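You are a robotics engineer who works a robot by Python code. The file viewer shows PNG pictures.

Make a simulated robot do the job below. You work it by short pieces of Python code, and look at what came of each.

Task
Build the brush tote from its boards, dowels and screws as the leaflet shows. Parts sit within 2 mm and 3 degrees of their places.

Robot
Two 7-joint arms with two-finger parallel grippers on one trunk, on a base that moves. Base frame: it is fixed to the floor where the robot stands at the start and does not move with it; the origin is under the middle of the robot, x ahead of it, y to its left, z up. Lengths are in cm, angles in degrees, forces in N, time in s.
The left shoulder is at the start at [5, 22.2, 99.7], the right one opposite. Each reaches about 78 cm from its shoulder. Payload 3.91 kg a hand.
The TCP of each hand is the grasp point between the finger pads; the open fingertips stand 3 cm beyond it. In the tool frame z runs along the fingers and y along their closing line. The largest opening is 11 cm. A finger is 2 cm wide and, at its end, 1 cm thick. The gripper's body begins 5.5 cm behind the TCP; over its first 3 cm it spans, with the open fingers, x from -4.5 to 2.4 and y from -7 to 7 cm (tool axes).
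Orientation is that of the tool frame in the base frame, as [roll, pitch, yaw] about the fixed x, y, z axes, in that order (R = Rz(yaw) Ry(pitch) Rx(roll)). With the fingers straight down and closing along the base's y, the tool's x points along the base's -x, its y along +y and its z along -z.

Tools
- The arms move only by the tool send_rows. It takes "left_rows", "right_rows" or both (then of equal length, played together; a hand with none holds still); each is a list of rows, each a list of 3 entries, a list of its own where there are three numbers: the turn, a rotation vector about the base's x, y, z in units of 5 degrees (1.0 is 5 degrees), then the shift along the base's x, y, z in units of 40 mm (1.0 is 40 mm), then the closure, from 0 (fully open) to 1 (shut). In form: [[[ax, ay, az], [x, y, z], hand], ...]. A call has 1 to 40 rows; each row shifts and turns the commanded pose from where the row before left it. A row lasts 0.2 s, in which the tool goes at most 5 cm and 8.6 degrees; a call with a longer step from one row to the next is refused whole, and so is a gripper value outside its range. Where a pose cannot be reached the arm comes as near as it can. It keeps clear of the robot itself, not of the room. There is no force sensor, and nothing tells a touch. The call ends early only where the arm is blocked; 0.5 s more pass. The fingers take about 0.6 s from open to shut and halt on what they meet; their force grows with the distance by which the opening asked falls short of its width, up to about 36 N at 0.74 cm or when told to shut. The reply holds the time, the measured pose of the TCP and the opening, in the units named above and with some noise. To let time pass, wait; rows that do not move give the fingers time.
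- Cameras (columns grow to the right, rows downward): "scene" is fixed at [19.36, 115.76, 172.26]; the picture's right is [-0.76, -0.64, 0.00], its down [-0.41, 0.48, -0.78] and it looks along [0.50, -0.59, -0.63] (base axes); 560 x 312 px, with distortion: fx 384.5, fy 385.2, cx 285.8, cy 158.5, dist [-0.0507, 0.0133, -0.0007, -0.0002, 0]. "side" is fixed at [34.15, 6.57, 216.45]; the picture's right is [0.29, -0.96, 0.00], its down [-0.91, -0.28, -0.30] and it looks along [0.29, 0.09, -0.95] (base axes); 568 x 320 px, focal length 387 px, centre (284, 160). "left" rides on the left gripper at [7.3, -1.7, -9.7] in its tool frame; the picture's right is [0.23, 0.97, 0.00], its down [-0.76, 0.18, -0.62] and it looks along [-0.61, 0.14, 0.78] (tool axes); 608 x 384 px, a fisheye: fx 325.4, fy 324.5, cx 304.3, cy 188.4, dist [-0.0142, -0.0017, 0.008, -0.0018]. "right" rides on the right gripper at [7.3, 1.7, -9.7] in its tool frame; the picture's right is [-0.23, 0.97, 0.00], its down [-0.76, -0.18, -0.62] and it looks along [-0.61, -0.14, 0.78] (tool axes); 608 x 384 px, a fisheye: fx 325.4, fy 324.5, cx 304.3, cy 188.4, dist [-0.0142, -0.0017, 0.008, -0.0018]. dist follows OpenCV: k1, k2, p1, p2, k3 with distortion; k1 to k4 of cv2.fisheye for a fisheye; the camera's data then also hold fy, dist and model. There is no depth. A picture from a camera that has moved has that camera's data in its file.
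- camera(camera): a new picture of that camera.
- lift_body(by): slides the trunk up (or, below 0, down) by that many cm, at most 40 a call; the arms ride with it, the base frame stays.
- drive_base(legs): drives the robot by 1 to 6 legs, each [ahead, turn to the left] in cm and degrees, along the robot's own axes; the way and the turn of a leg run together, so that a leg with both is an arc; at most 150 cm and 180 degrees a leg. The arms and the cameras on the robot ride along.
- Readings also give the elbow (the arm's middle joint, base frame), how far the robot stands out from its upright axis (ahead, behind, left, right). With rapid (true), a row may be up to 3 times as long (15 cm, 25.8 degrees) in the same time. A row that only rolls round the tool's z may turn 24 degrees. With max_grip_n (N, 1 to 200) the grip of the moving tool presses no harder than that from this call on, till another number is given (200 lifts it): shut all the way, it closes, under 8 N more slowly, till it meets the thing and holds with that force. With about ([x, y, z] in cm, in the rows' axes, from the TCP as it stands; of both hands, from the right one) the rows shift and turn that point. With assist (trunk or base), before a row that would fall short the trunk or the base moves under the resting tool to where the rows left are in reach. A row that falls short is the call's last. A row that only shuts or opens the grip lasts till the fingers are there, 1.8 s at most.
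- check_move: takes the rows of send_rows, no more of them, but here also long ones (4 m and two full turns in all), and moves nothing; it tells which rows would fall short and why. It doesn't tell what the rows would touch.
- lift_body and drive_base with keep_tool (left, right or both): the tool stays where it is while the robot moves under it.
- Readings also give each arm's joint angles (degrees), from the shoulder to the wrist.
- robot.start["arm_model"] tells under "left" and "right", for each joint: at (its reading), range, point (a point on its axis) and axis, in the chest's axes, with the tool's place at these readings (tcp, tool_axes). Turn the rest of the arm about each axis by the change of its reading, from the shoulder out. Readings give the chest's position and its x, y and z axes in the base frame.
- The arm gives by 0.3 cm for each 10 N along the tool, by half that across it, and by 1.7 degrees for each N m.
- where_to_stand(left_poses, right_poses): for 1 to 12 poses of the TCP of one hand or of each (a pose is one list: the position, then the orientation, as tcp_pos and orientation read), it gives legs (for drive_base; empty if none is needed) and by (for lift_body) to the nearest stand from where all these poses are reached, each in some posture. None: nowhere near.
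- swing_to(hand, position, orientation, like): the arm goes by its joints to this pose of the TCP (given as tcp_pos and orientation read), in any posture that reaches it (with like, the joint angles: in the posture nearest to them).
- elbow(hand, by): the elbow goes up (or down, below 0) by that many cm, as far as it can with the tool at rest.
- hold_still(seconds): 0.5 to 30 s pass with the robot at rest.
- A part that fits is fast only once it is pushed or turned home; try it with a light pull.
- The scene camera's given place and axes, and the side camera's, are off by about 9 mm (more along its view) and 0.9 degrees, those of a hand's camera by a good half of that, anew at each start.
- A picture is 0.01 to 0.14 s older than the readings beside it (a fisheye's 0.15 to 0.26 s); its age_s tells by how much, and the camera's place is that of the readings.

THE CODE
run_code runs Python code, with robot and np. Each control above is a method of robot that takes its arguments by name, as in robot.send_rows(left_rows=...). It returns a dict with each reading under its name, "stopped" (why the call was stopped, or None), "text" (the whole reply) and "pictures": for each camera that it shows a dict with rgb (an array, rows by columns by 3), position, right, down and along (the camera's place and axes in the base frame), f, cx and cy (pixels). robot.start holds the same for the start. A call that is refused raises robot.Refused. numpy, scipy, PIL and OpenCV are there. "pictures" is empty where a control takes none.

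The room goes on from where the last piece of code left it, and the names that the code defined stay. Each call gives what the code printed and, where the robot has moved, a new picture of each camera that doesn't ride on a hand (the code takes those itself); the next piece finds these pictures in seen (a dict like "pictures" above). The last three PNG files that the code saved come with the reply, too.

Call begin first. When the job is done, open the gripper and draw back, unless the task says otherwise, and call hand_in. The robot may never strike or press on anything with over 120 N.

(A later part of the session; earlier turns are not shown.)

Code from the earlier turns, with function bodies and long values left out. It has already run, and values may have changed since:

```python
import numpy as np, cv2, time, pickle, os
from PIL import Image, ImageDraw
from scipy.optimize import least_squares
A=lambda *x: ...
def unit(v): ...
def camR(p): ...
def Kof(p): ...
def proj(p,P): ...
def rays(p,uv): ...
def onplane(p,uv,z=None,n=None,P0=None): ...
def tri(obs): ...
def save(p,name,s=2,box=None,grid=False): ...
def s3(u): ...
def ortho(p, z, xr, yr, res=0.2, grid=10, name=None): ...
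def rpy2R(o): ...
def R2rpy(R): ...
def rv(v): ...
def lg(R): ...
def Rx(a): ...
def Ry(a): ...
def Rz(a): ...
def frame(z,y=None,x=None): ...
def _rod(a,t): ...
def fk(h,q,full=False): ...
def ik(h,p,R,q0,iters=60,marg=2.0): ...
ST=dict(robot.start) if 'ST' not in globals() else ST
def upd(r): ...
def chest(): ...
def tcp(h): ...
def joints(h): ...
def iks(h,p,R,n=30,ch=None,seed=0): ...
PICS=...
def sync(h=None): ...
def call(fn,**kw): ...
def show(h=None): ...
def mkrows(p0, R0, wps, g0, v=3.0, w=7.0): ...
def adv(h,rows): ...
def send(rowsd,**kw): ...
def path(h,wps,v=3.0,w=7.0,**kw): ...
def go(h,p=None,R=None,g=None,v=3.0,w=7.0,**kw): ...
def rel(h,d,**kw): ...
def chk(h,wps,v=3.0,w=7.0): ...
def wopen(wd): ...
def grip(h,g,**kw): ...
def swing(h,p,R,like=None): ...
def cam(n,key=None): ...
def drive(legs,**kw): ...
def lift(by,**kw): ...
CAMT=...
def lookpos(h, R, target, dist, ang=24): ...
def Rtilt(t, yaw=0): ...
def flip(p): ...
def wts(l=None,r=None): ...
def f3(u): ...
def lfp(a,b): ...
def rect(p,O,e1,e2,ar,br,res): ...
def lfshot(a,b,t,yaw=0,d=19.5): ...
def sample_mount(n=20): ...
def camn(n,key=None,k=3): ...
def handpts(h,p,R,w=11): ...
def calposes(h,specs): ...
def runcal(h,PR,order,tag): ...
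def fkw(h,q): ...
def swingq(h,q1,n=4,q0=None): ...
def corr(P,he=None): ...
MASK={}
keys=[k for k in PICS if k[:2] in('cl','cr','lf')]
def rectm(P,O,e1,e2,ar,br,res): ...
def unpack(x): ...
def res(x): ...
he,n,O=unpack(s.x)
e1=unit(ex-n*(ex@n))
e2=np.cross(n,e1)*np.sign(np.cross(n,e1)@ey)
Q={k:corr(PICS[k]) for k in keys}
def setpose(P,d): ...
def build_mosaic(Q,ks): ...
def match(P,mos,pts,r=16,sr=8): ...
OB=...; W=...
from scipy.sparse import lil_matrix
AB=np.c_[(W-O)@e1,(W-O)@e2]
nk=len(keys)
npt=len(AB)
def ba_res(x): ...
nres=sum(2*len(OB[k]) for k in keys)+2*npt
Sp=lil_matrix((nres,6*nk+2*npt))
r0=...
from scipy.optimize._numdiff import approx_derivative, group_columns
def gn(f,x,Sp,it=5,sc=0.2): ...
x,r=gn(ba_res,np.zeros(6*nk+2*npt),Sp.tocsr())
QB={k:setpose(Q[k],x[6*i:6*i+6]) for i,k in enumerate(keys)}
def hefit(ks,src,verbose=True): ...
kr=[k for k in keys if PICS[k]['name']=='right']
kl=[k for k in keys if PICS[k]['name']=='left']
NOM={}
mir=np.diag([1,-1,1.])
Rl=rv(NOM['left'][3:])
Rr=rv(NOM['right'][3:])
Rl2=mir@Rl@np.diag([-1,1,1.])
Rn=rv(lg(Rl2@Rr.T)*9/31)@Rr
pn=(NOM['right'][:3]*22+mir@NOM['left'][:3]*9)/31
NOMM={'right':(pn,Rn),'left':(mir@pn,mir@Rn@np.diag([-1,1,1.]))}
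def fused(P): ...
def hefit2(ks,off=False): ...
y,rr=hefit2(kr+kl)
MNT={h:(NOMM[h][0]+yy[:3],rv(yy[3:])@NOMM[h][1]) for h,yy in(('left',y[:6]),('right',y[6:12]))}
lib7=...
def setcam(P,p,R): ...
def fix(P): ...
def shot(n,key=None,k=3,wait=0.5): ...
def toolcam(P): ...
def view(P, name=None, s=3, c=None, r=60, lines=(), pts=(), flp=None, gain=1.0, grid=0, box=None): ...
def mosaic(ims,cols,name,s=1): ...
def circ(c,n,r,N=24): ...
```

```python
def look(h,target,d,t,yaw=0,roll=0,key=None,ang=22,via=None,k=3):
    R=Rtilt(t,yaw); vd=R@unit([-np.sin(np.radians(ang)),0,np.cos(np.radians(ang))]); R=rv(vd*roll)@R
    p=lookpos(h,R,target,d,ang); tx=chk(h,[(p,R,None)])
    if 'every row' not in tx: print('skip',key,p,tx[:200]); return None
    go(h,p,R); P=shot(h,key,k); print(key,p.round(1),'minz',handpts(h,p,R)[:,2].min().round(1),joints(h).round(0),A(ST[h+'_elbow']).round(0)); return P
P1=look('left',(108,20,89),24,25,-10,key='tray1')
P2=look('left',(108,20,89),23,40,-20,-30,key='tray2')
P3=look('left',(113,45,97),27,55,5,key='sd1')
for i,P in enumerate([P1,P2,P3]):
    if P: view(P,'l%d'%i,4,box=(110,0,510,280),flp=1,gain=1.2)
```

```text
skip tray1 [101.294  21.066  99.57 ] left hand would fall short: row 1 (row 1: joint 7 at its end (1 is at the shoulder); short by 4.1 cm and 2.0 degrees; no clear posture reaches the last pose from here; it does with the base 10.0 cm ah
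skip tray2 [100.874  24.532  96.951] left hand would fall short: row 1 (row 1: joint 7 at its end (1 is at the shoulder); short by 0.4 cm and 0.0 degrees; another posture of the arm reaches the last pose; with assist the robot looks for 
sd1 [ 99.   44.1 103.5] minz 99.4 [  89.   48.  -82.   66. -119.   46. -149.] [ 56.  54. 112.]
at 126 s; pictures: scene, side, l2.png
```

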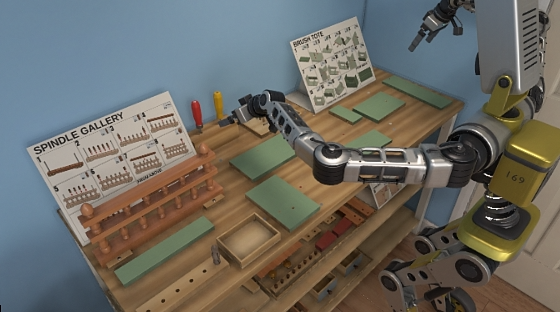

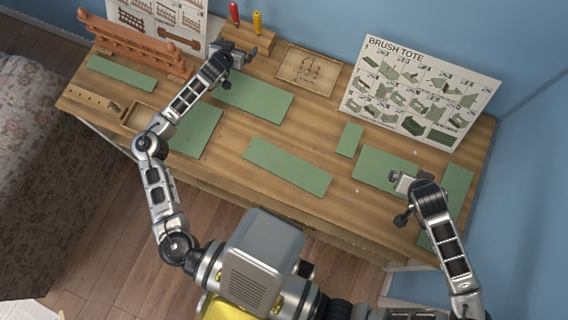

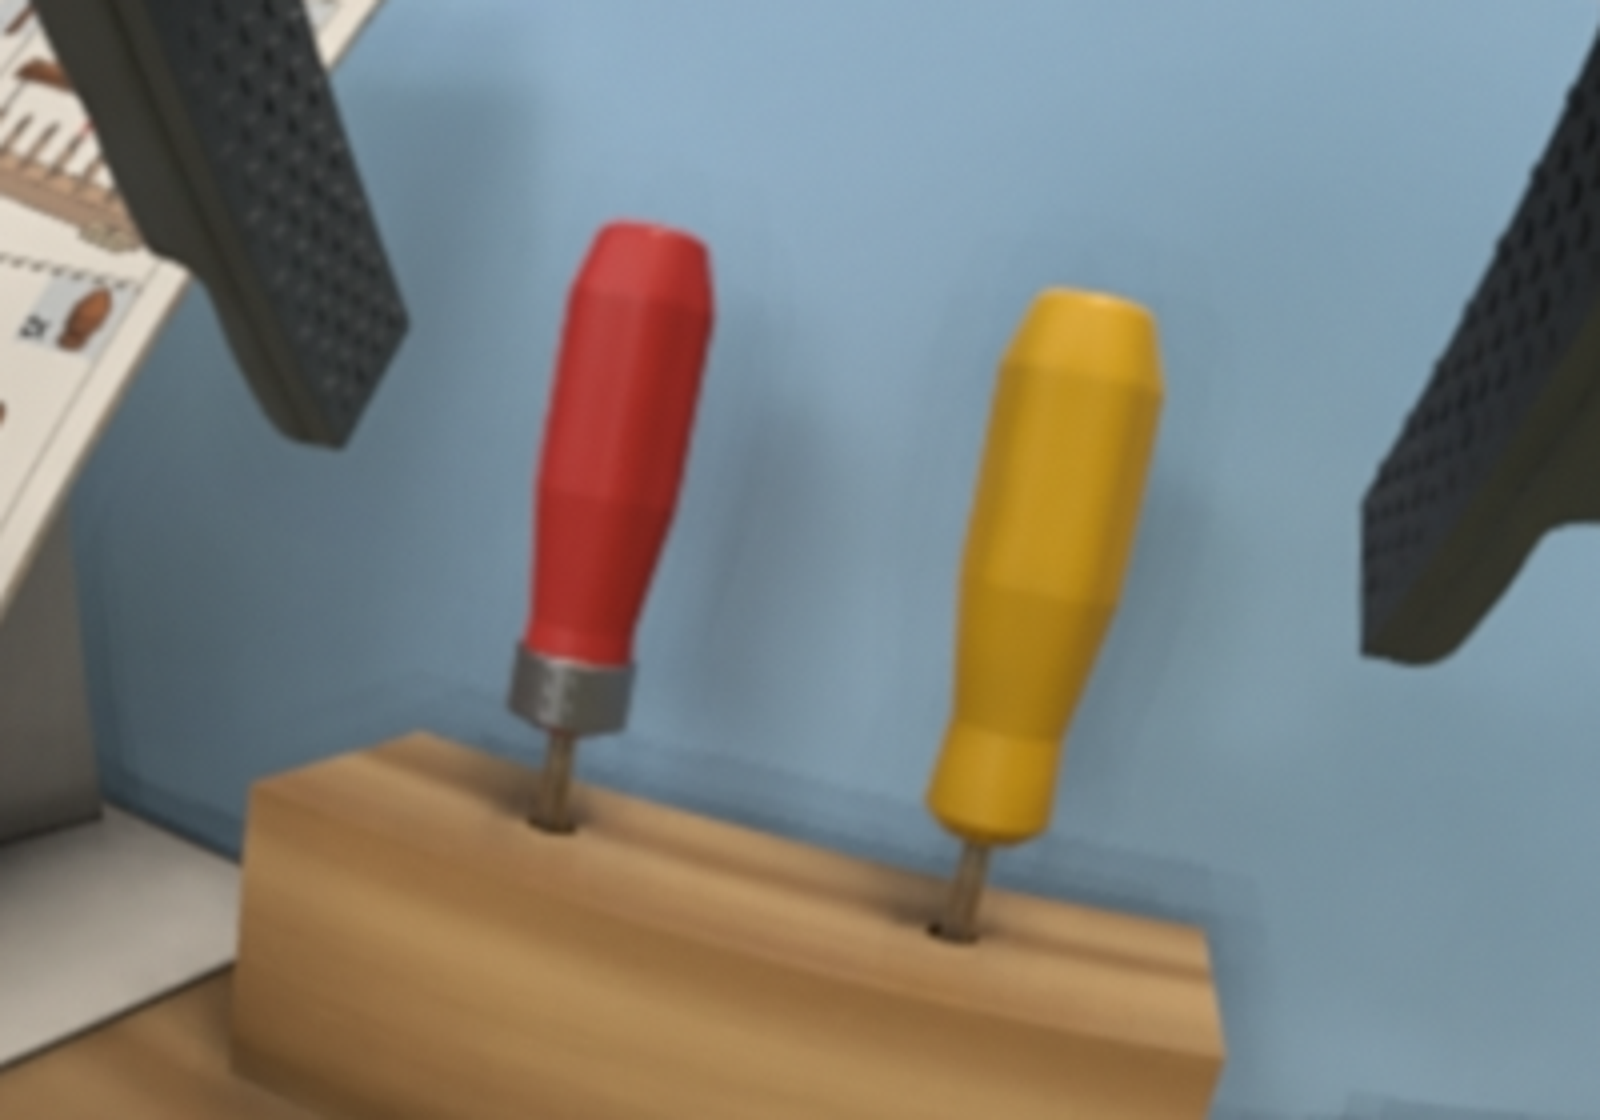

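```python
go('left',(92,36,106),Rtilt(45,0))
P1=look('left',(107,20,89),25,42,-5,key='tray1')
P2=look('left',(107,20,89),23,42,-10,-45,key='tray2')
P3=look('left',(107,20,89),28,30,10,-10,key='tray3')
for i,P in enumerate([P1,P2,P3]):
    if P: view(P,'l%d'%i,4,box=(110,0,510,280),flp=1,gain=1.2)
```

```text
tray1 [96.6 21.1 97.6] minz 94.7 [  88.   23.  -86.   62. -119.   58. -139.] [ 62.  42. 111.]
tray2 [99.  24.1 96.3] minz 89.9 [  78.   28.  -70.   52.  -98.   46. -136.] [ 61.  45. 107.]
tray3 [ 96.4  18.6 101.5] minz 97.6 [  94.    9.  -84.   40. -110.   72. -129.] [ 63.  35. 114.]
at 133 s; pictures: scene, side, l0.png, l1.png, l2.png
```

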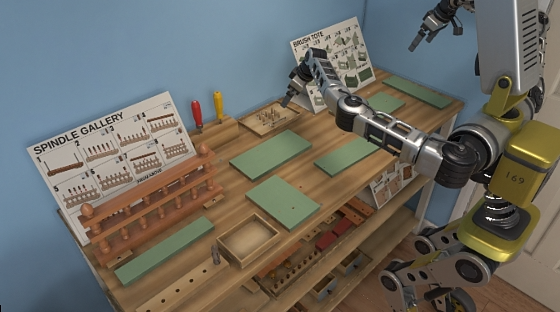

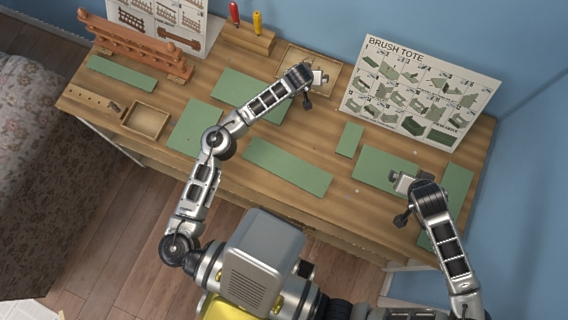

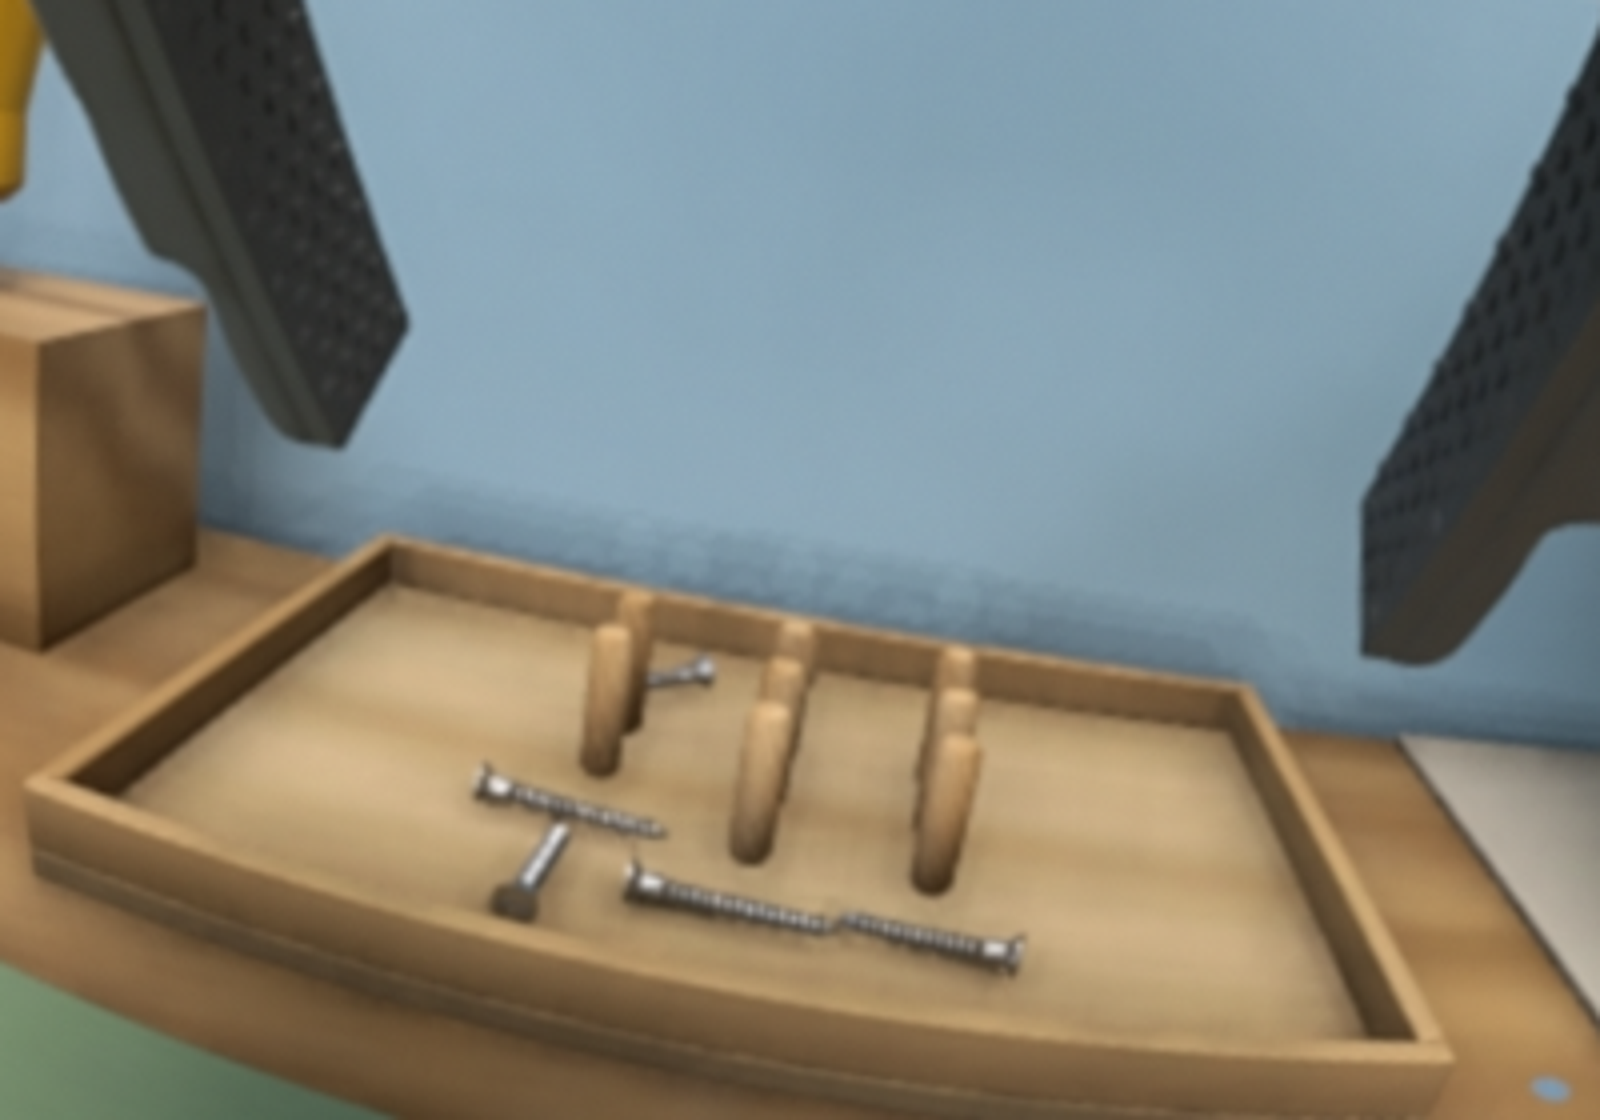

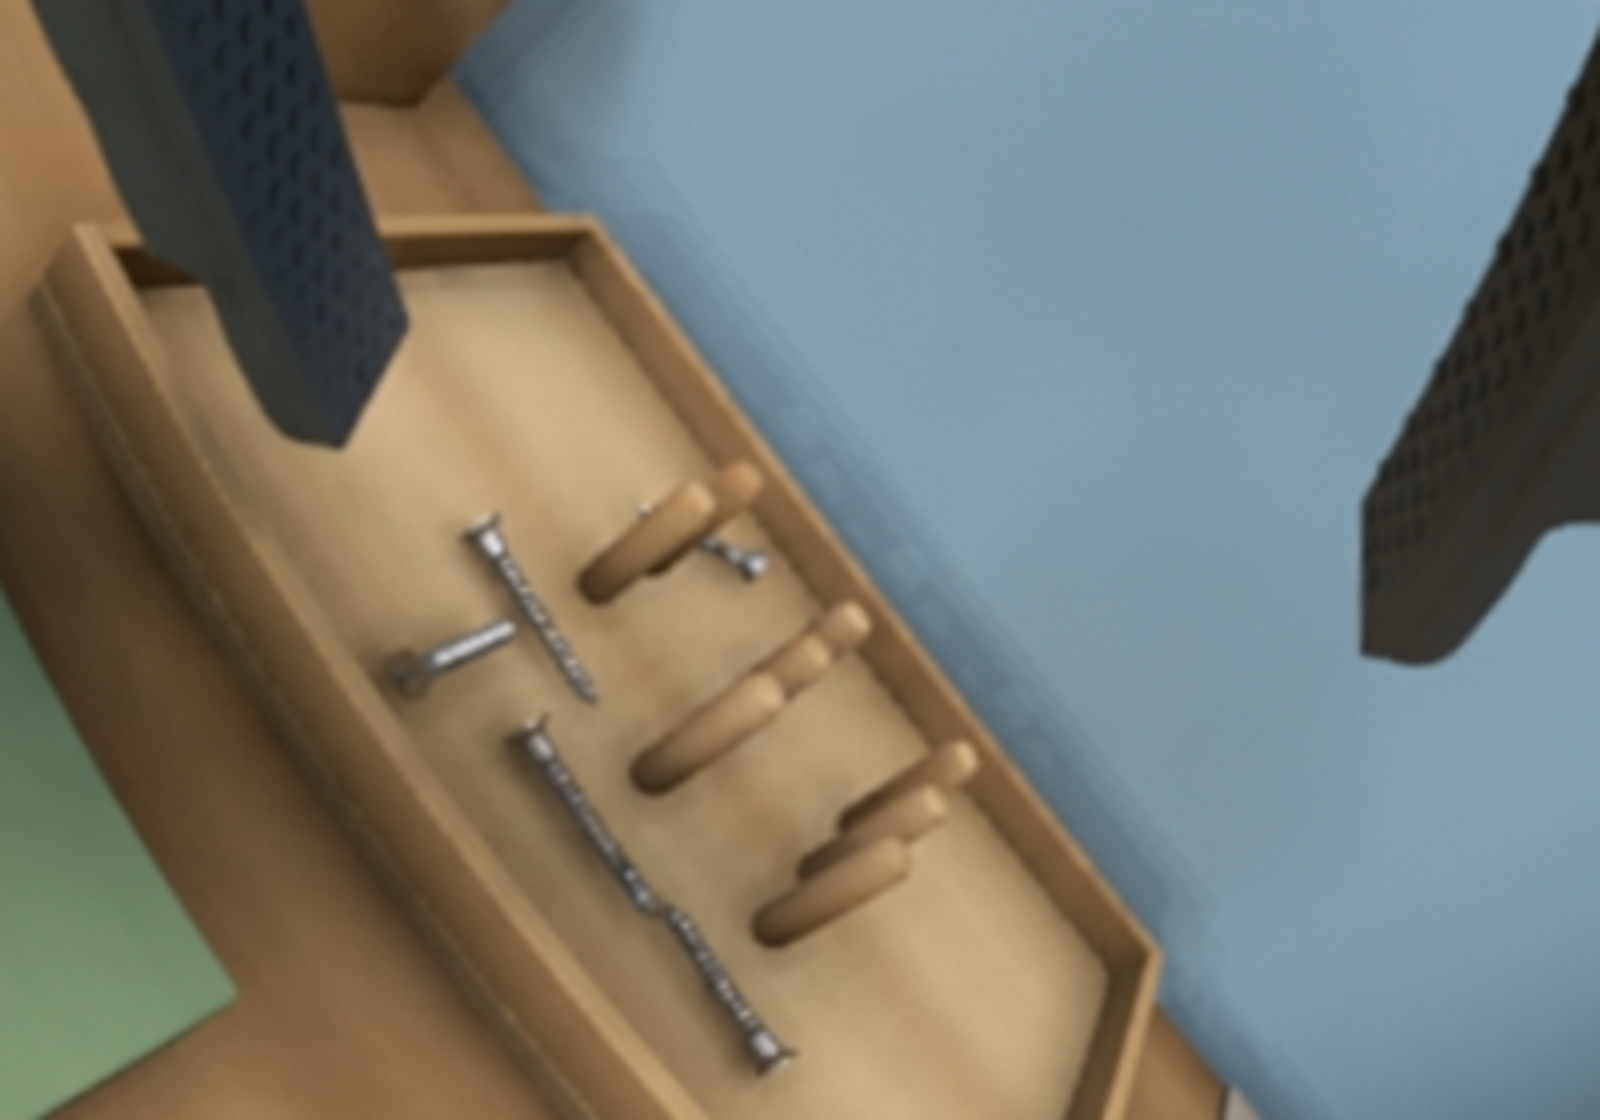

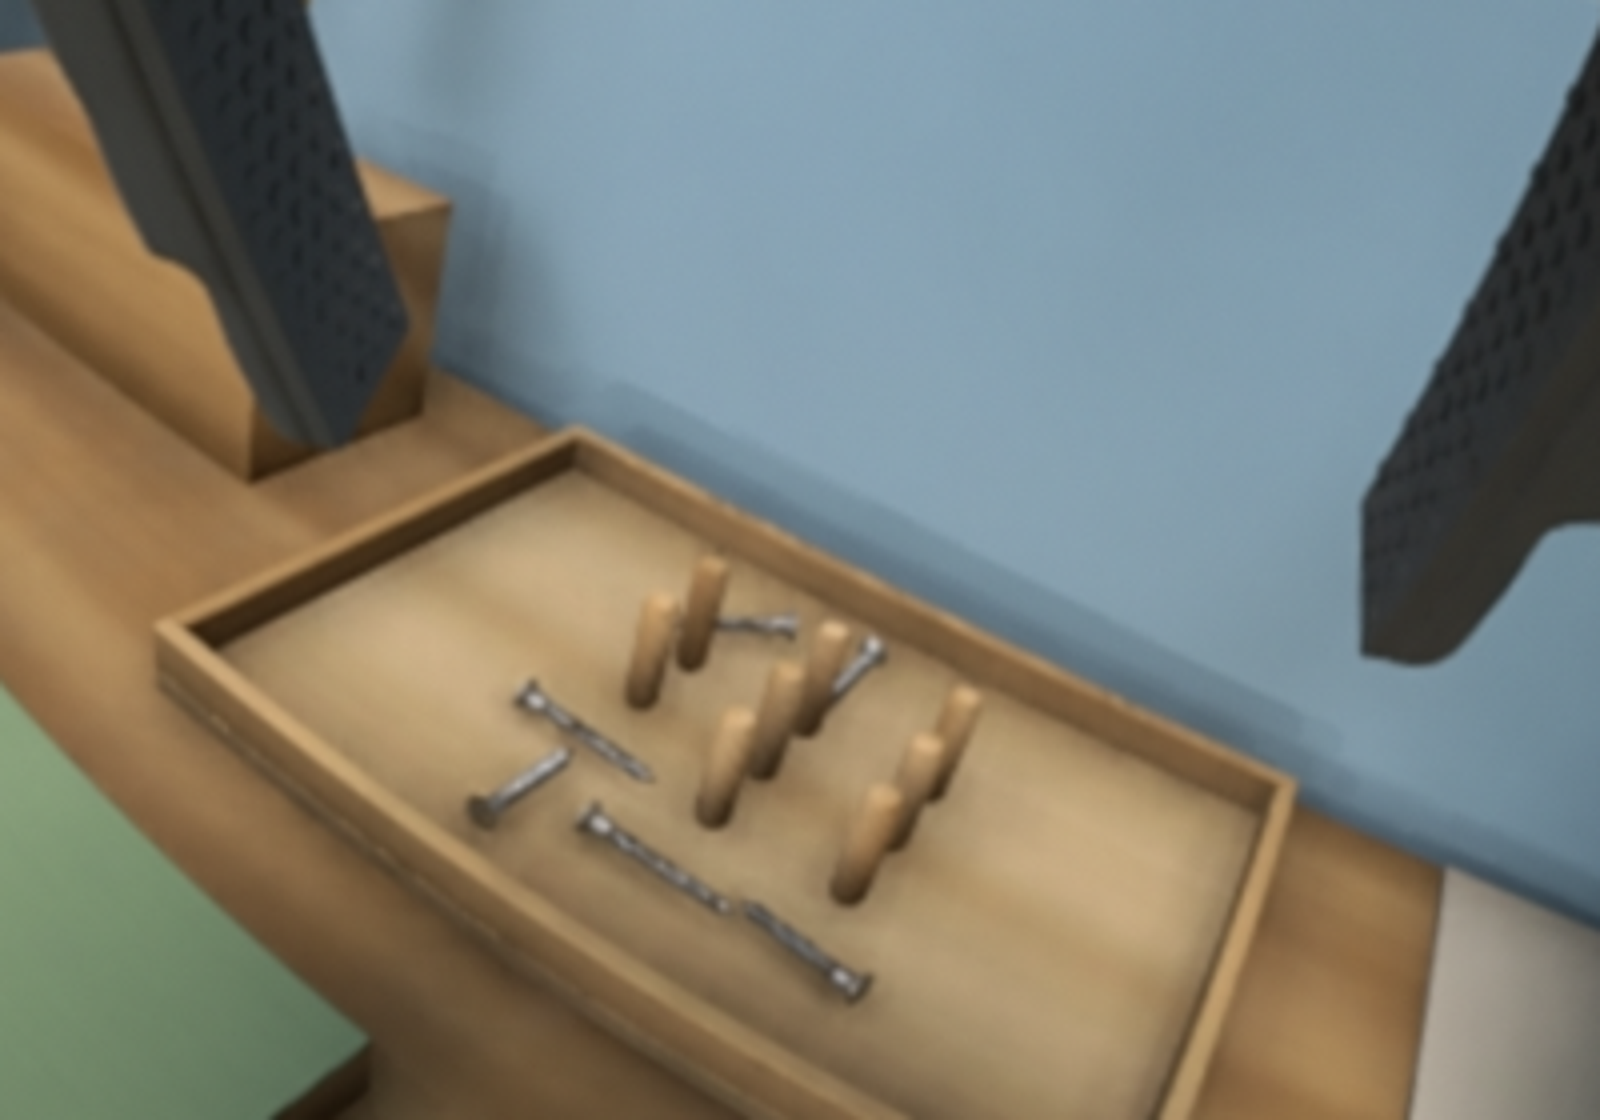

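```python
go('left',(88,30,108),Rtilt(25,0))
K=[]
for key,h,tg,d,t,yaw,roll in [('b1','left',(93,37,88),36,10,0,0),('b2','left',(76,52,88),34,-5,0,0),('b3','left',(76,60,88),34,0,-50,0),('b4','left',(76,30,88),34,0,-40,0)]:
    if look(h,tg,d,t,yaw,roll,key): K.append(key)
go('left',(62,50,115),Rtilt(10,-20))
for key,h,tg,d,t,yaw,roll in [('b5','right',(72,17,88),34,-5,20,0),('b6','right',(86,-5,88),32,5,10,0),('b7','right',(78,-17,88),32,-5,0,0),('b8','right',(72,-24,88),34,0,-25,0),('b9','right',(80,-5,88),30,0,60,0)]:
    if look(h,tg,d,t,yaw,roll,key): K.append(key)
mosaic([flip(PICS[k]) for k in K],3,'a')
```

```text
b1 [ 82.7  36.  110.1] minz 106.9 [ 104.   42.  -80.   73.  -91.  104. -149.] [ 57.  51. 118.]
b2 [ 72.4  50.5 110. ] minz 107.0 [ 118.   65.  -96.   82.  -79.  115. -161.] [ 49.  60. 119.]
skip b3 [ 71.437  63.398 109.648] left hand would fall short: row 1 (row 1: joint 6, 7 at its end (1 is at the shoulder); short by 10.8 cm and 41.0 degrees; another posture of the arm reaches the last pose; with assist the robot looks
b4 [ 70.9  32.6 109.6] minz 106.6 [ 116.   50.  -92.   98.  -71.  105. -170.] [ 54.  55. 121.]
b5 [ 68.2  18.  110. ] minz 107.0 [ 123.   -8. -104.   60.  -50.   95. -135.] [ 53.  -5. 127.]
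b6 [ 79.6  -3.8 107.3] minz 104.3 [ 119.   16. -114.   62.  -61.   86. -150.] [ 53. -18. 125.]
b7 [ 75.3 -15.  108.1] minz 105.1 [ 122.   30. -118.   65.  -59.   97. -151.] [ 49. -25. 125.]
b8 [ 68.4 -19.6 109.6] minz 106.6 [ 133.   47. -121.   87.  -63.   94. -122.] [ 42. -31. 126.]
skip b9 [ 76.529  -7.265 105.96 ] right hand would fall short: row 1 (row 1: joint 7 at its end (1 is at the shoulder); short by 4.0 cm and 22.0 degrees; another posture of the arm reaches the last pose; with assist the robot looks fo
at 153 s; pictures: scene, side, a.png
```

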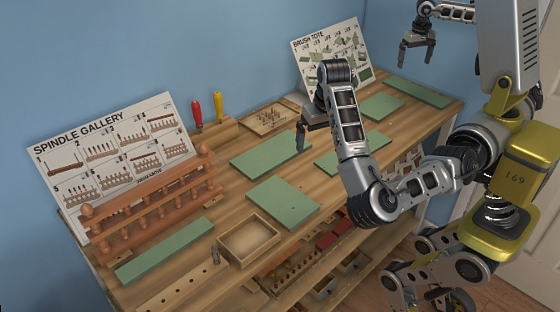

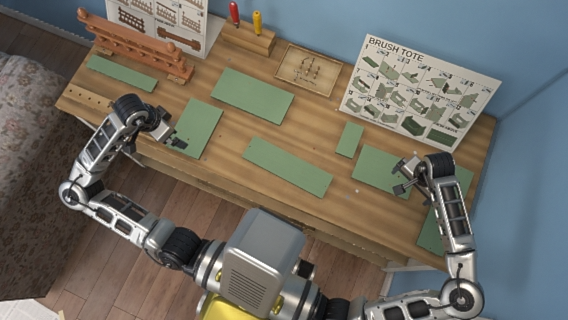

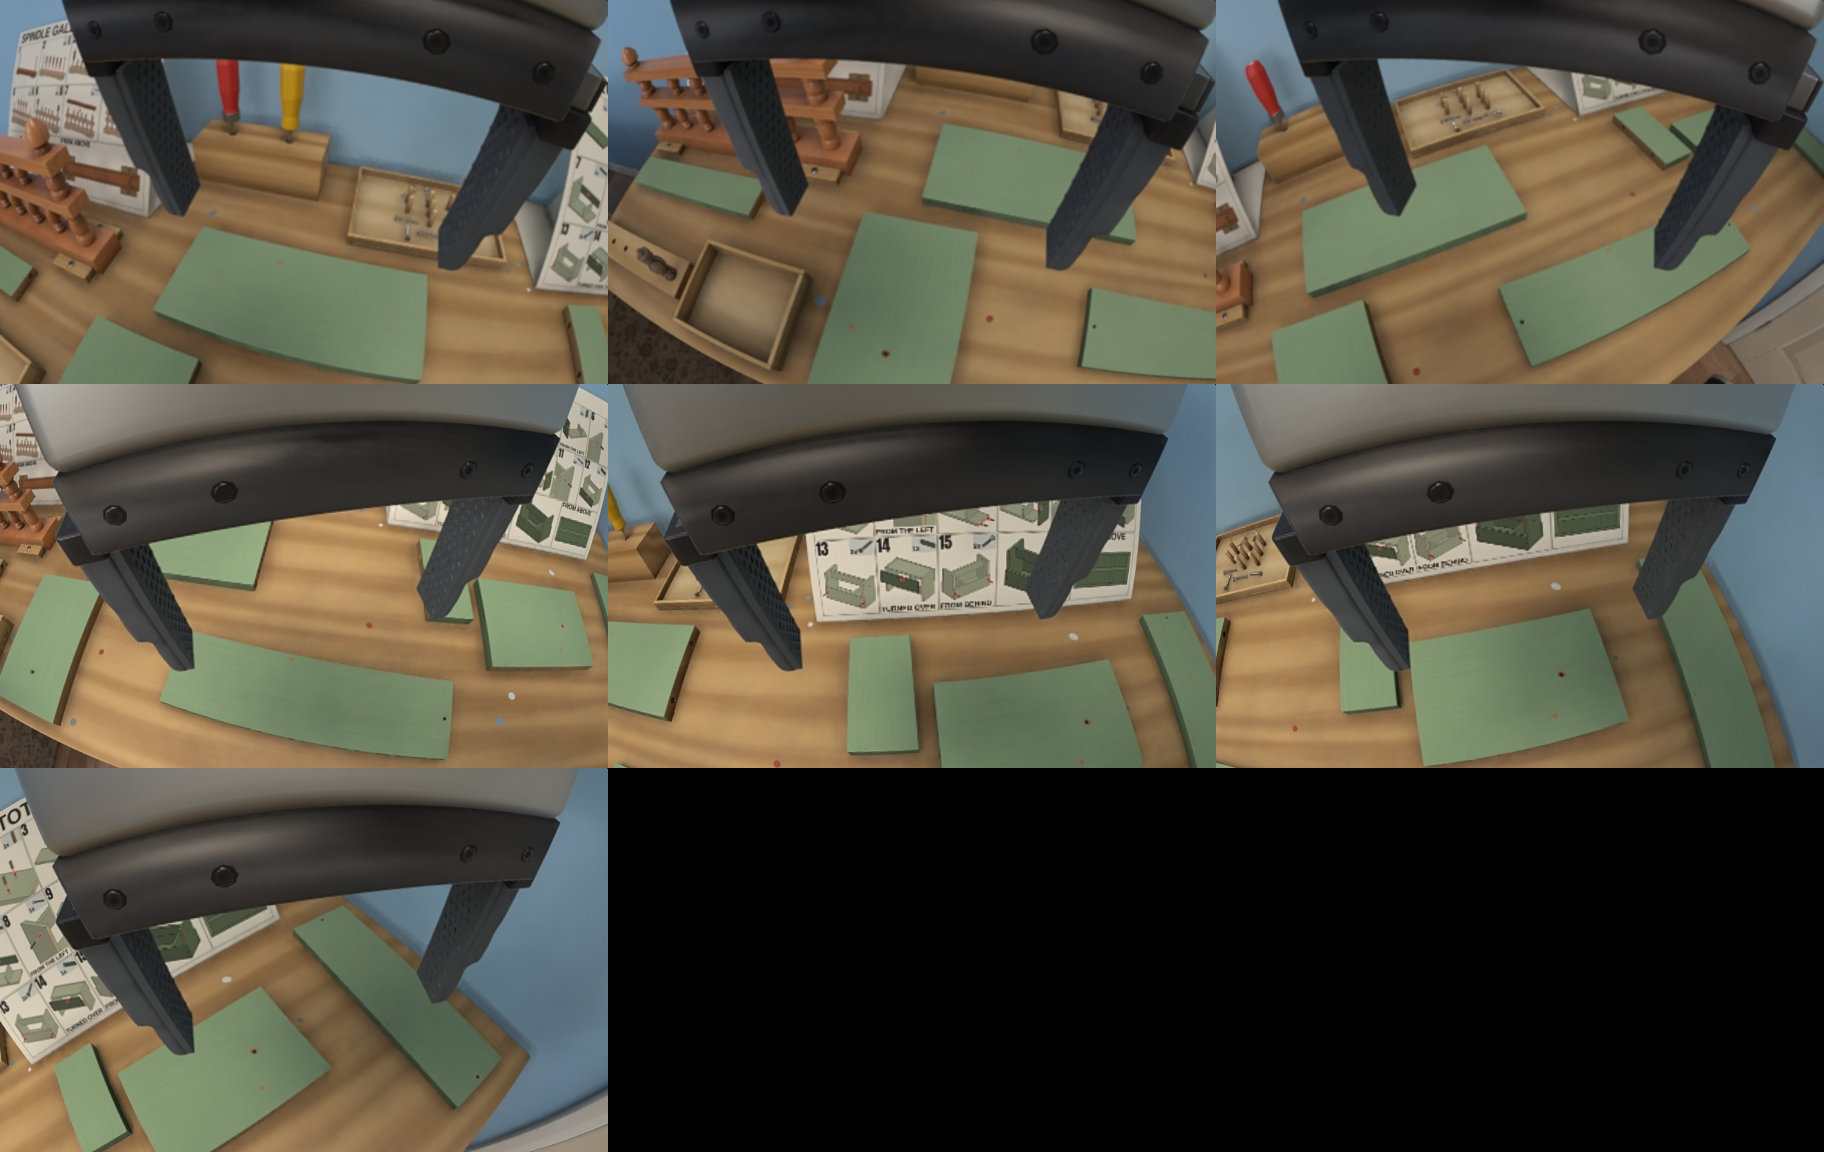

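```python
lib8=r'''
from scipy.ndimage import map_coordinates, gaussian_filter1d
def imgf(P):
    return P['rgbf'] if 'rgbf' in P else P['rgb'].astype(np.float32)
def blob(P,uv,r=5,mode='diff'):
    im=imgf(P); u=A(uv)
    for it in range(3):
        x,y=int(round(u[0])),int(round(u[1])); w=im[y-r:y+r+1,x-r:x+r+1]
        ring=np.concatenate([w[0],w[-1],w[:,0],w[:,-1]]); bg=np.median(ring,0)
        d=np.linalg.norm(w-bg,axis=2) if mode=='diff' else np.clip((bg-w).mean(2),0,None)
        d=np.clip(d-0.3*d.max(),0,0.4*d.max()); yy,xx=np.mgrid[-r:r+1,-r:r+1]; u=A(x+(d*xx).sum()/d.sum(),y+(d*yy).sum()/d.sum())
    return u
class Box:
    def __init__(s,c,R,d): s.c=A(c); s.R=np.array(R,float); s.d=A(d)
    def copy(s): return Box(s.c,s.R,s.d)
    def pt(s,l): return s.c+np.array(l,float)@s.R.T
    def loc(s,P): return (np.array(P,float)-s.c)@s.R
    def edges(s):
        E=[]
        for k in range(3):
            i,j=(k+1)%3,(k+2)%3
            for a in(-1,1):
                for b in(-1,1):
                    p=np.zeros(3); p[i]=a; p[j]=b; p0=p.copy(); p1=p.copy(); p0[k]=-1; p1[k]=1
                    E.append((p0,p1,(i,a),(j,b)))
        return E
    def facing(s,f,o): return f[1]*s.loc(o)[f[0]]-s.d[f[0]]/2
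    def lines(s,P=None):
        return [[s.pt(a*s.d/2),s.pt(b*s.d/2)] for a,b,f,g in s.edges() if P is None or s.facing(f,P['position'])>0 or s.facing(g,P['position'])>0]
    def hit(s,o,Q,eps=0.03):
        ol=s.loc(o); dl=s.loc(Q)-ol; h=s.d/2-eps
        with np.errstate(all='ignore'):
            t1=(-h-ol)/dl; t2=(h-ol)/dl
        tn=np.minimum(t1,t2).max(1); tf=np.maximum(t1,t2).min(1); return (tn<tf)&(tn<1)&(tf>0)
    def dist(s,Q):
        q=np.abs(s.loc(Q))-s.d/2; return np.linalg.norm(np.maximum(q,0),axis=-1)+np.minimum(q.max(-1),0)
    def tf(s,p,R): return Box(p+R@s.c,R@s.R,s.d)
    def inv(s,p,R): return Box(R.T@(s.c-p),R.T@s.R,s.d)
    def __repr__(s): return 'Box(c=%s, rv=%s, d=%s)'%(s.c.round(2),lg(s.R).round(2),s.d.round(2))
def handboxes(w):
    I=np.eye(3); B=[Box((0,s*(w/2+.55),-1.3),I,(2.2,1.2,8.6)) for s in(-1,1)]+[Box((0,s*(w/2+.9),-3),I,(2.2,1.9,6.5)) for s in(-1,1)]
    return B+[Box((0,0,-12.5),I,(5.0,13.6,14.2))]
def occl(P,others=()):
    B=list(others)
    if 'tool' in P: B+=[b.tf(*P['tool']) for b in handboxes(P['w'])]
    return B
def edge_meas(P,B,occ,rad,step=0.4,skip=None,thr=2.0):
    im=imgf(P); o=P['position']; out=[]
    for ei,(a,b,f,g) in enumerate(B.edges()):
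        fa,ga=B.facing(f,o),B.facing(g,o)
        if max(fa,ga)<=0: continue
        if skip and skip(B,f,g): continue
        p0,p1=B.pt(a*B.d/2),B.pt(b*B.d/2); L=np.linalg.norm(p1-p0); n=max(2,int((L-0.4)/step))
        t=(0.25+(np.arange(n)+.5)/n*(L-0.5))/L; l=a+(b-a)*t[:,None]; X=B.pt(l*B.d/2); ok=np.ones(n,bool)
        for c in occ: ok&=~c.hit(o,X,-0.12 if c.d.max()<15 and abs(c.d[0]-2.2)<1e-6 else 0.03)
        uv=proj(P,X); tg=proj(P,X+(p1-p0)/L*0.1)-uv; tg/=np.linalg.norm(tg,axis=1)[:,None]+1e-9; nr=np.c_[-tg[:,1],tg[:,0]]
        ok&=(uv[:,0]>rad+3)&(uv[:,0]<im.shape[1]-rad-4)&(uv[:,1]>rad+3)&(uv[:,1]<im.shape[0]-rad-4)&(((X-o)@P['along'])>1)
        # drop edges whose neighbour across a grazing face is too near in the picture
        rr=np.full(n,float(rad))
        for (k,sg),fv in((f,fa),(g,ga)):
            if fv>0:
                k2=f[0] if k==g[0] else g[0]; l2=l.copy(); l2[:,k2]*=-1
                sep=np.abs(((proj(P,B.pt(l2*B.d/2))-uv)*nr).sum(1)); ok&=sep>3.0; rr=np.minimum(rr,np.maximum(sep*0.5,1.5))
        if not ok.any(): continue
        l,uv,nr,tg,rr=l[ok],uv[ok],nr[ok],tg[ok],rr[ok]; s=np.arange(-rad-2,rad+2.01,0.25); prof=0
        for dt in(-1.5,-.75,0,.75,1.5):
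            q=uv[:,None]+nr[:,None]*s[None,:,None]+tg[:,None]*dt
            prof=prof+np.stack([map_coordinates(im[...,c],[q[...,1],q[...,0]],order=1,mode='nearest') for c in range(3)],-1)/5
        gr=np.linalg.norm(gaussian_filter1d(prof,2.4,axis=1,order=1),axis=2)*4
        g2=np.where(np.abs(s)[None]<=rr[:,None],gr,0); j=np.clip(g2.argmax(1),1,len(s)-2); I=np.arange(len(j))
        gm,g0,gp=gr[I,j-1],gr[I,j],gr[I,j+1]; good=(g0>thr)&(g0>=gm)&(g0>=gp)
        off=s[j]+0.25*0.5*(gm-gp)/np.minimum(gm-2*g0+gp,-1e-9)
        for i in np.where(good)[0]: out.append((*l[i],*(uv[i]+nr[i]*off[i]),*nr[i],min(1,g0[i]/12),ei))
    return np.array(out).reshape(-1,9)
def fitbox(B,Ps,free='xyzabcLWT',rads=(8,5,3,2,2),others=(),posesd=None,skip=None,verbose=True,parts=None,prior=None,ztab=None):
    # B: Box moved as a whole; parts: further boxes fixed to it (local Boxes); posesd: let each picture's pose shift by this sd
    idx=['xyzabcLWT'.index(c) for c in free]; B=B.copy(); Ps=list(Ps); dP=np.zeros((len(Ps),6)); B0=B.copy()
    def app(B,x):
        y=np.zeros(9); y[idx]=x; N=Box(B.c+y[:3],rv(y[3:6])@B.R,B.d+y[6:])
        if ztab is not None: N.c[2]=ztab+np.abs(N.R[2])@N.d/2
        return N
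    def allb(B): return [B]+[b.tf(B.c,B.R) for b in(parts or[])]
    def pp(i,d):
        if posesd is None: return Ps[i]
        p,R=Ps[i]['tool']; return setcam(Ps[i],p+d[:3],rv(d[3:])@R)
    for rad in rads:
        BS=allb(B)
        Ms=[[edge_meas(pp(i,dP[i]),b,occl(P,list(others)+[c for c in BS if c is not b]),rad,skip=skip) for b in BS] for i,P in enumerate(Ps)]
        def f(x):
            Bn=app(B,x[:len(idx)]); BN=allb(Bn); out=[]; d=x[len(idx):].reshape(-1,6) if posesd else dP
            for i,mm in enumerate(Ms):
                Pi=pp(i,d[i])
                for b,m in zip(BN,mm):
                    if len(m): out.append(((proj(Pi,b.pt(m[:,:3]*b.d/2))-m[:,3:5])*m[:,5:7]).sum(1)*m[:,7])
            if posesd: out.append((d/np.r_[[posesd]*3,[posesd*1.6]*3]).ravel()*0.6)
            if prior is not None: out.append(np.r_[(Bn.c-B0.c)/prior[0],lg(Bn.R@B0.R.T)/prior[1]]*0.6)
            return np.concatenate(out)
        s=least_squares(f,np.r_[np.zeros(len(idx)),dP.ravel() if posesd else []],loss='cauchy' if rad<5 else 'soft_l1',f_scale=max(0.5,rad/5))
        B=app(B,s.x[:len(idx)])
        if posesd: dP=s.x[len(idx):].reshape(-1,6)
    sdv=np.sqrt(np.diag(np.linalg.pinv(s.jac.T@s.jac)))[:len(idx)]*0.6
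    if verbose: print(B,'n',[sum(len(m) for m in mm) for mm in Ms],'med',np.median(np.abs(s.fun)).round(2),'sd',sdv.round(2))
    fitbox.P=[pp(i,dP[i]) for i in range(len(Ps))]
    return B
'''
open('lib8.py','w').write(lib8); exec(lib8)
def uf(x,y,col,row): return A(607-(x-608*col),383-(y-384*row))
spots={'red1':[('b2',uf(989,318,1,0)),('b4',uf(1416,371,2,0)),('b5',uf(101,652,0,1))],
'red2':[('b4',uf(1632,194,2,0)),('b5',uf(369,625,0,1)),('b6',uf(777,763,1,1)),('b7',uf(1295,728,2,1))],
'white2':[('b6',uf(1073,636,1,1)),('b7',uf(1556,586,2,1)),('b8',uf(227,980,0,2)),('b5',uf(551,572,0,1))]}
SP={}
for n,L in spots.items():
    try:
        P_,e=tri([(PICS[k],blob(PICS[k],u,7 if n!='red2' else 5) if u[1]>8 else u) for k,u in L]); print(n,P_,e); SP[n]=P_
    except Exception as ex_: print(n,ex_)
```

```text
red1 [73.124 43.374 86.212] [0.17, 0.88, 0.8]
red2 [78.56  10.233 85.922] [0.32, 0.17, 0.3, 0.06]
white2 [ 87.626 -23.975  85.917] [0.31, 1.0, 0.98, 0.31]
at 153 s; pictures: none, as the robot has not moved
```

```python
ZT=85.92
BD={'bottom':Box((92.4,36.8,0),Rz(83),(28.5,13.2,1.6)),'endA':Box((74.2,52.6,0),Rz(-6),(20.4,13.2,1.6)),'endB':Box((78.2,-15.6,0),Rz(84),(20.4,13.2,1.6)),
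'sideA':Box((70,17.2,0),Rz(78),(31.7,9,1.2)),'sideB':Box((72,-37.8,0),Rz(-10),(31.7,9,1.2)),'div':Box((86,-1,0),Rz(-5),(13.2,6.4,1.6)),'handle':Box((86.5,86.8,0),Rz(83.5),(28.5,5.6,1.6))}
for b in BD.values(): b.c[2]=ZT+b.d[2]/2
mosaic([view(PICS[k],s=1,lines=sum([b.lines(PICS[k]) for b in BD.values()],[]),flp=1) for k in K],3,'a')
```

```text
at 153 s; pictures: a.png
```

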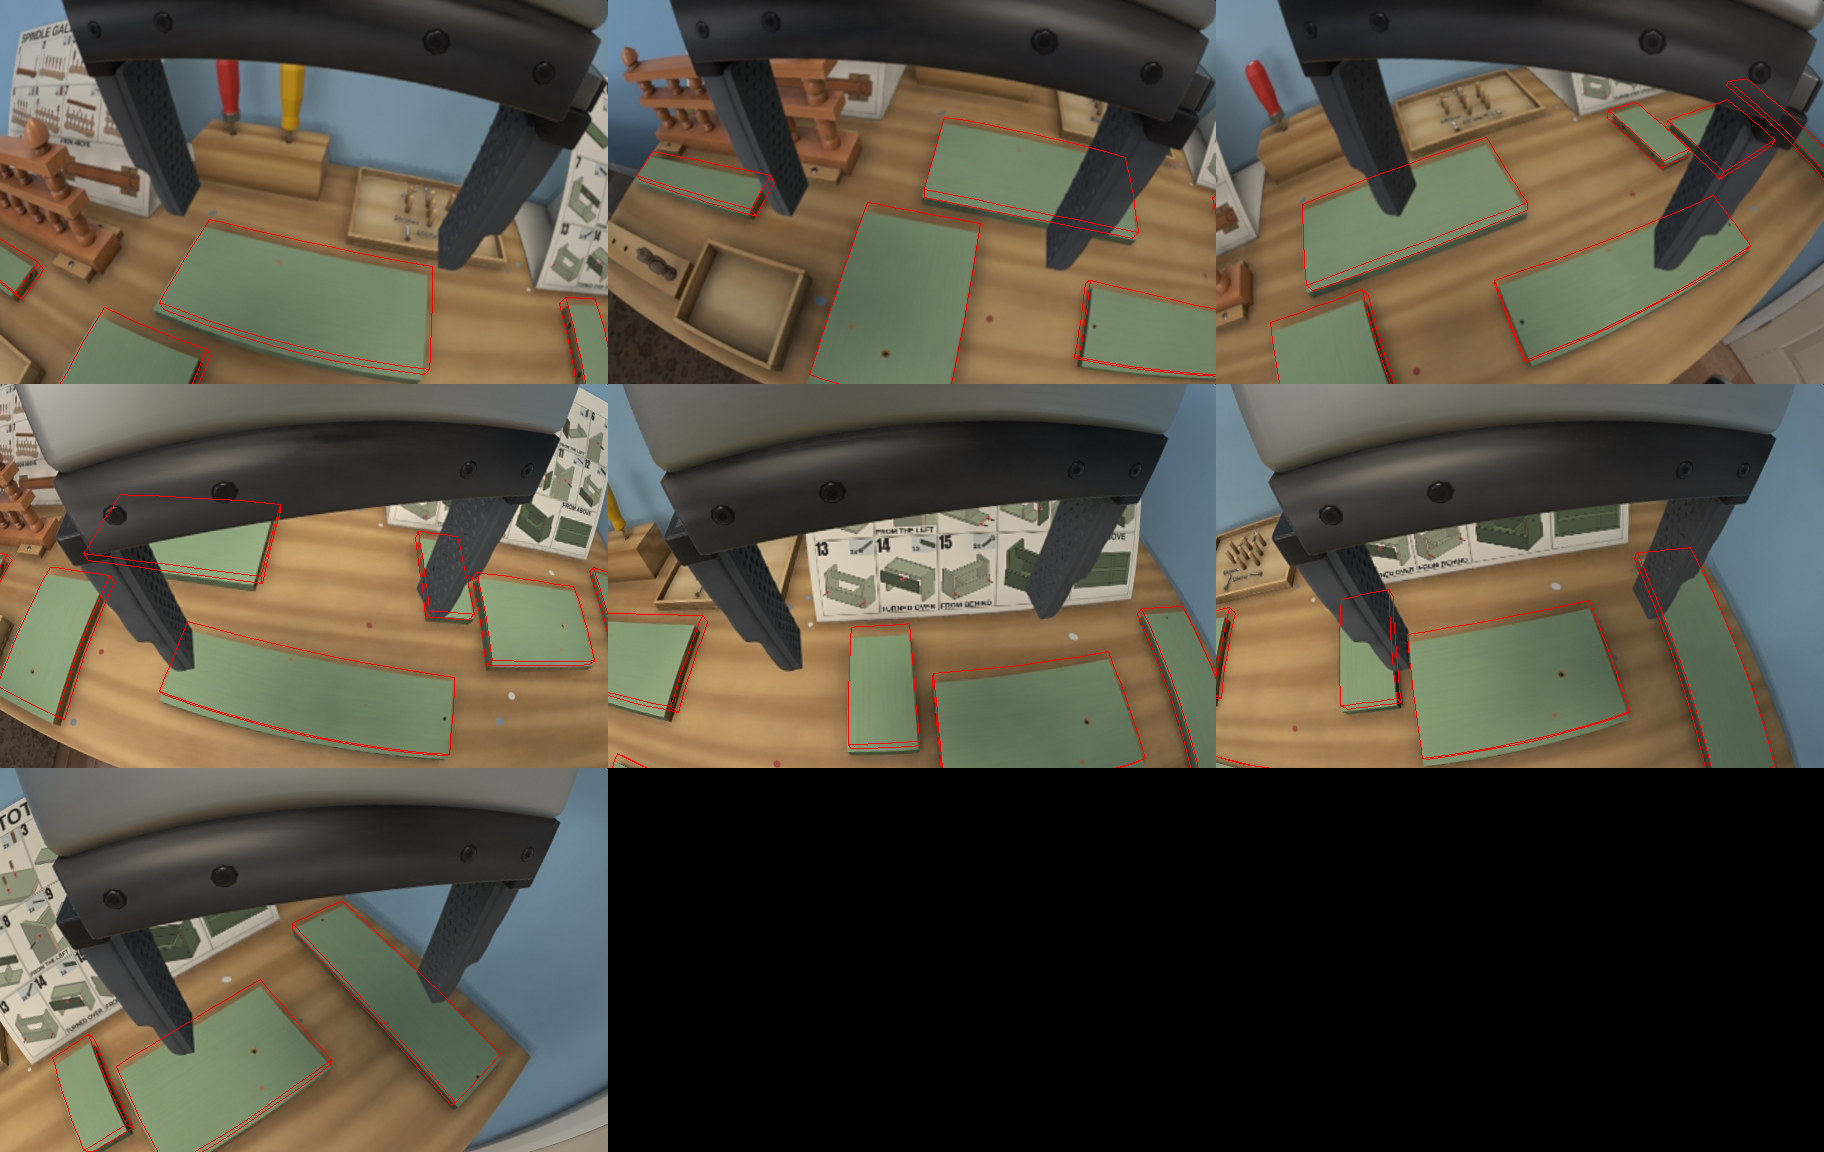

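```python
for n,b in BD.items():
    b.c[0]-=0.8
    if n=='handle': continue
    print(n,end=' '); Ps=[PICS[k] for k in K if np.linalg.norm(PICS[k]['position']-b.c)<52]
    oth=[c for m,c in BD.items() if m!=n]
    b=fitbox(b,Ps,'xyc',rads=(6,4),others=oth,verbose=False)
    BD[n]=fitbox(b,Ps,'xyzcLWT',rads=(4,3,2,2),others=oth,posesd=0.04); print('   bottom z',BD[n].c[2]-BD[n].d[2]/2)
mosaic([view(PICS[k],s=1.5,lines=sum([b.lines(PICS[k]) for b in BD.values()],[]),flp=1) for k in ['b1','b2','b5','b6','b7','b8']],2,'a')
```

```text
bottom Box(c=[91.33 37.29 86.49], rv=[ 0.    0.   82.77], d=[28.29 13.11  1.48]) n [256, 168, 252, 58] med 0.06 sd [0.12 0.06 0.16 0.05 0.15 0.07 0.02]
   bottom z 85.75112119893281
endA Box(c=[73.05 52.77 86.94], rv=[ 0.    0.   -5.95], d=[20.17 13.03  1.56]) n [62, 118, 88, 140] med 0.05 sd [0.04 0.06 0.1  0.07 0.09 0.04 0.03]
   bottom z 86.1656052511632
endB Box(c=[ 77.36 -15.34  86.72], rv=[ 0.    0.   84.13], d=[20.08 13.04  1.59]) n [235, 82, 103, 149] med 0.06 sd [0.04 0.05 0.09 0.06 0.05 0.03 0.03]
   bottom z 85.92075780901463
sideA Box(c=[69.54 17.29 86.03], rv=[ 0.    0.   78.86], d=[31.58  8.99  1.53]) n [0, 88, 60, 104, 2, 0, 0] med 0.06 sd [0.06 0.06 0.15 0.07 0.09 0.06 0.24]
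   bottom z 85.26785771010013
sideB Box(c=[ 71.22 -37.09  86.85], rv=[ 0.    0.   -9.54], d=[30.96  8.95  1.21]) n [147, 153, 245] med 0.05 sd [0.04 0.16 0.17 0.06 0.17 0.05 0.02]
   bottom z 86.2428332644304
div Box(c=[85.04 -0.83 86.7 ], rv=[ 0.    0.   -5.39], d=[12.56  6.38  1.54]) n [73, 45, 105, 60, 121] med 0.09 sd [0.05 0.04 0.08 0.1  0.04 0.02 0.02]
   bottom z 85.93246585384493
at 153 s; pictures: a.png
```

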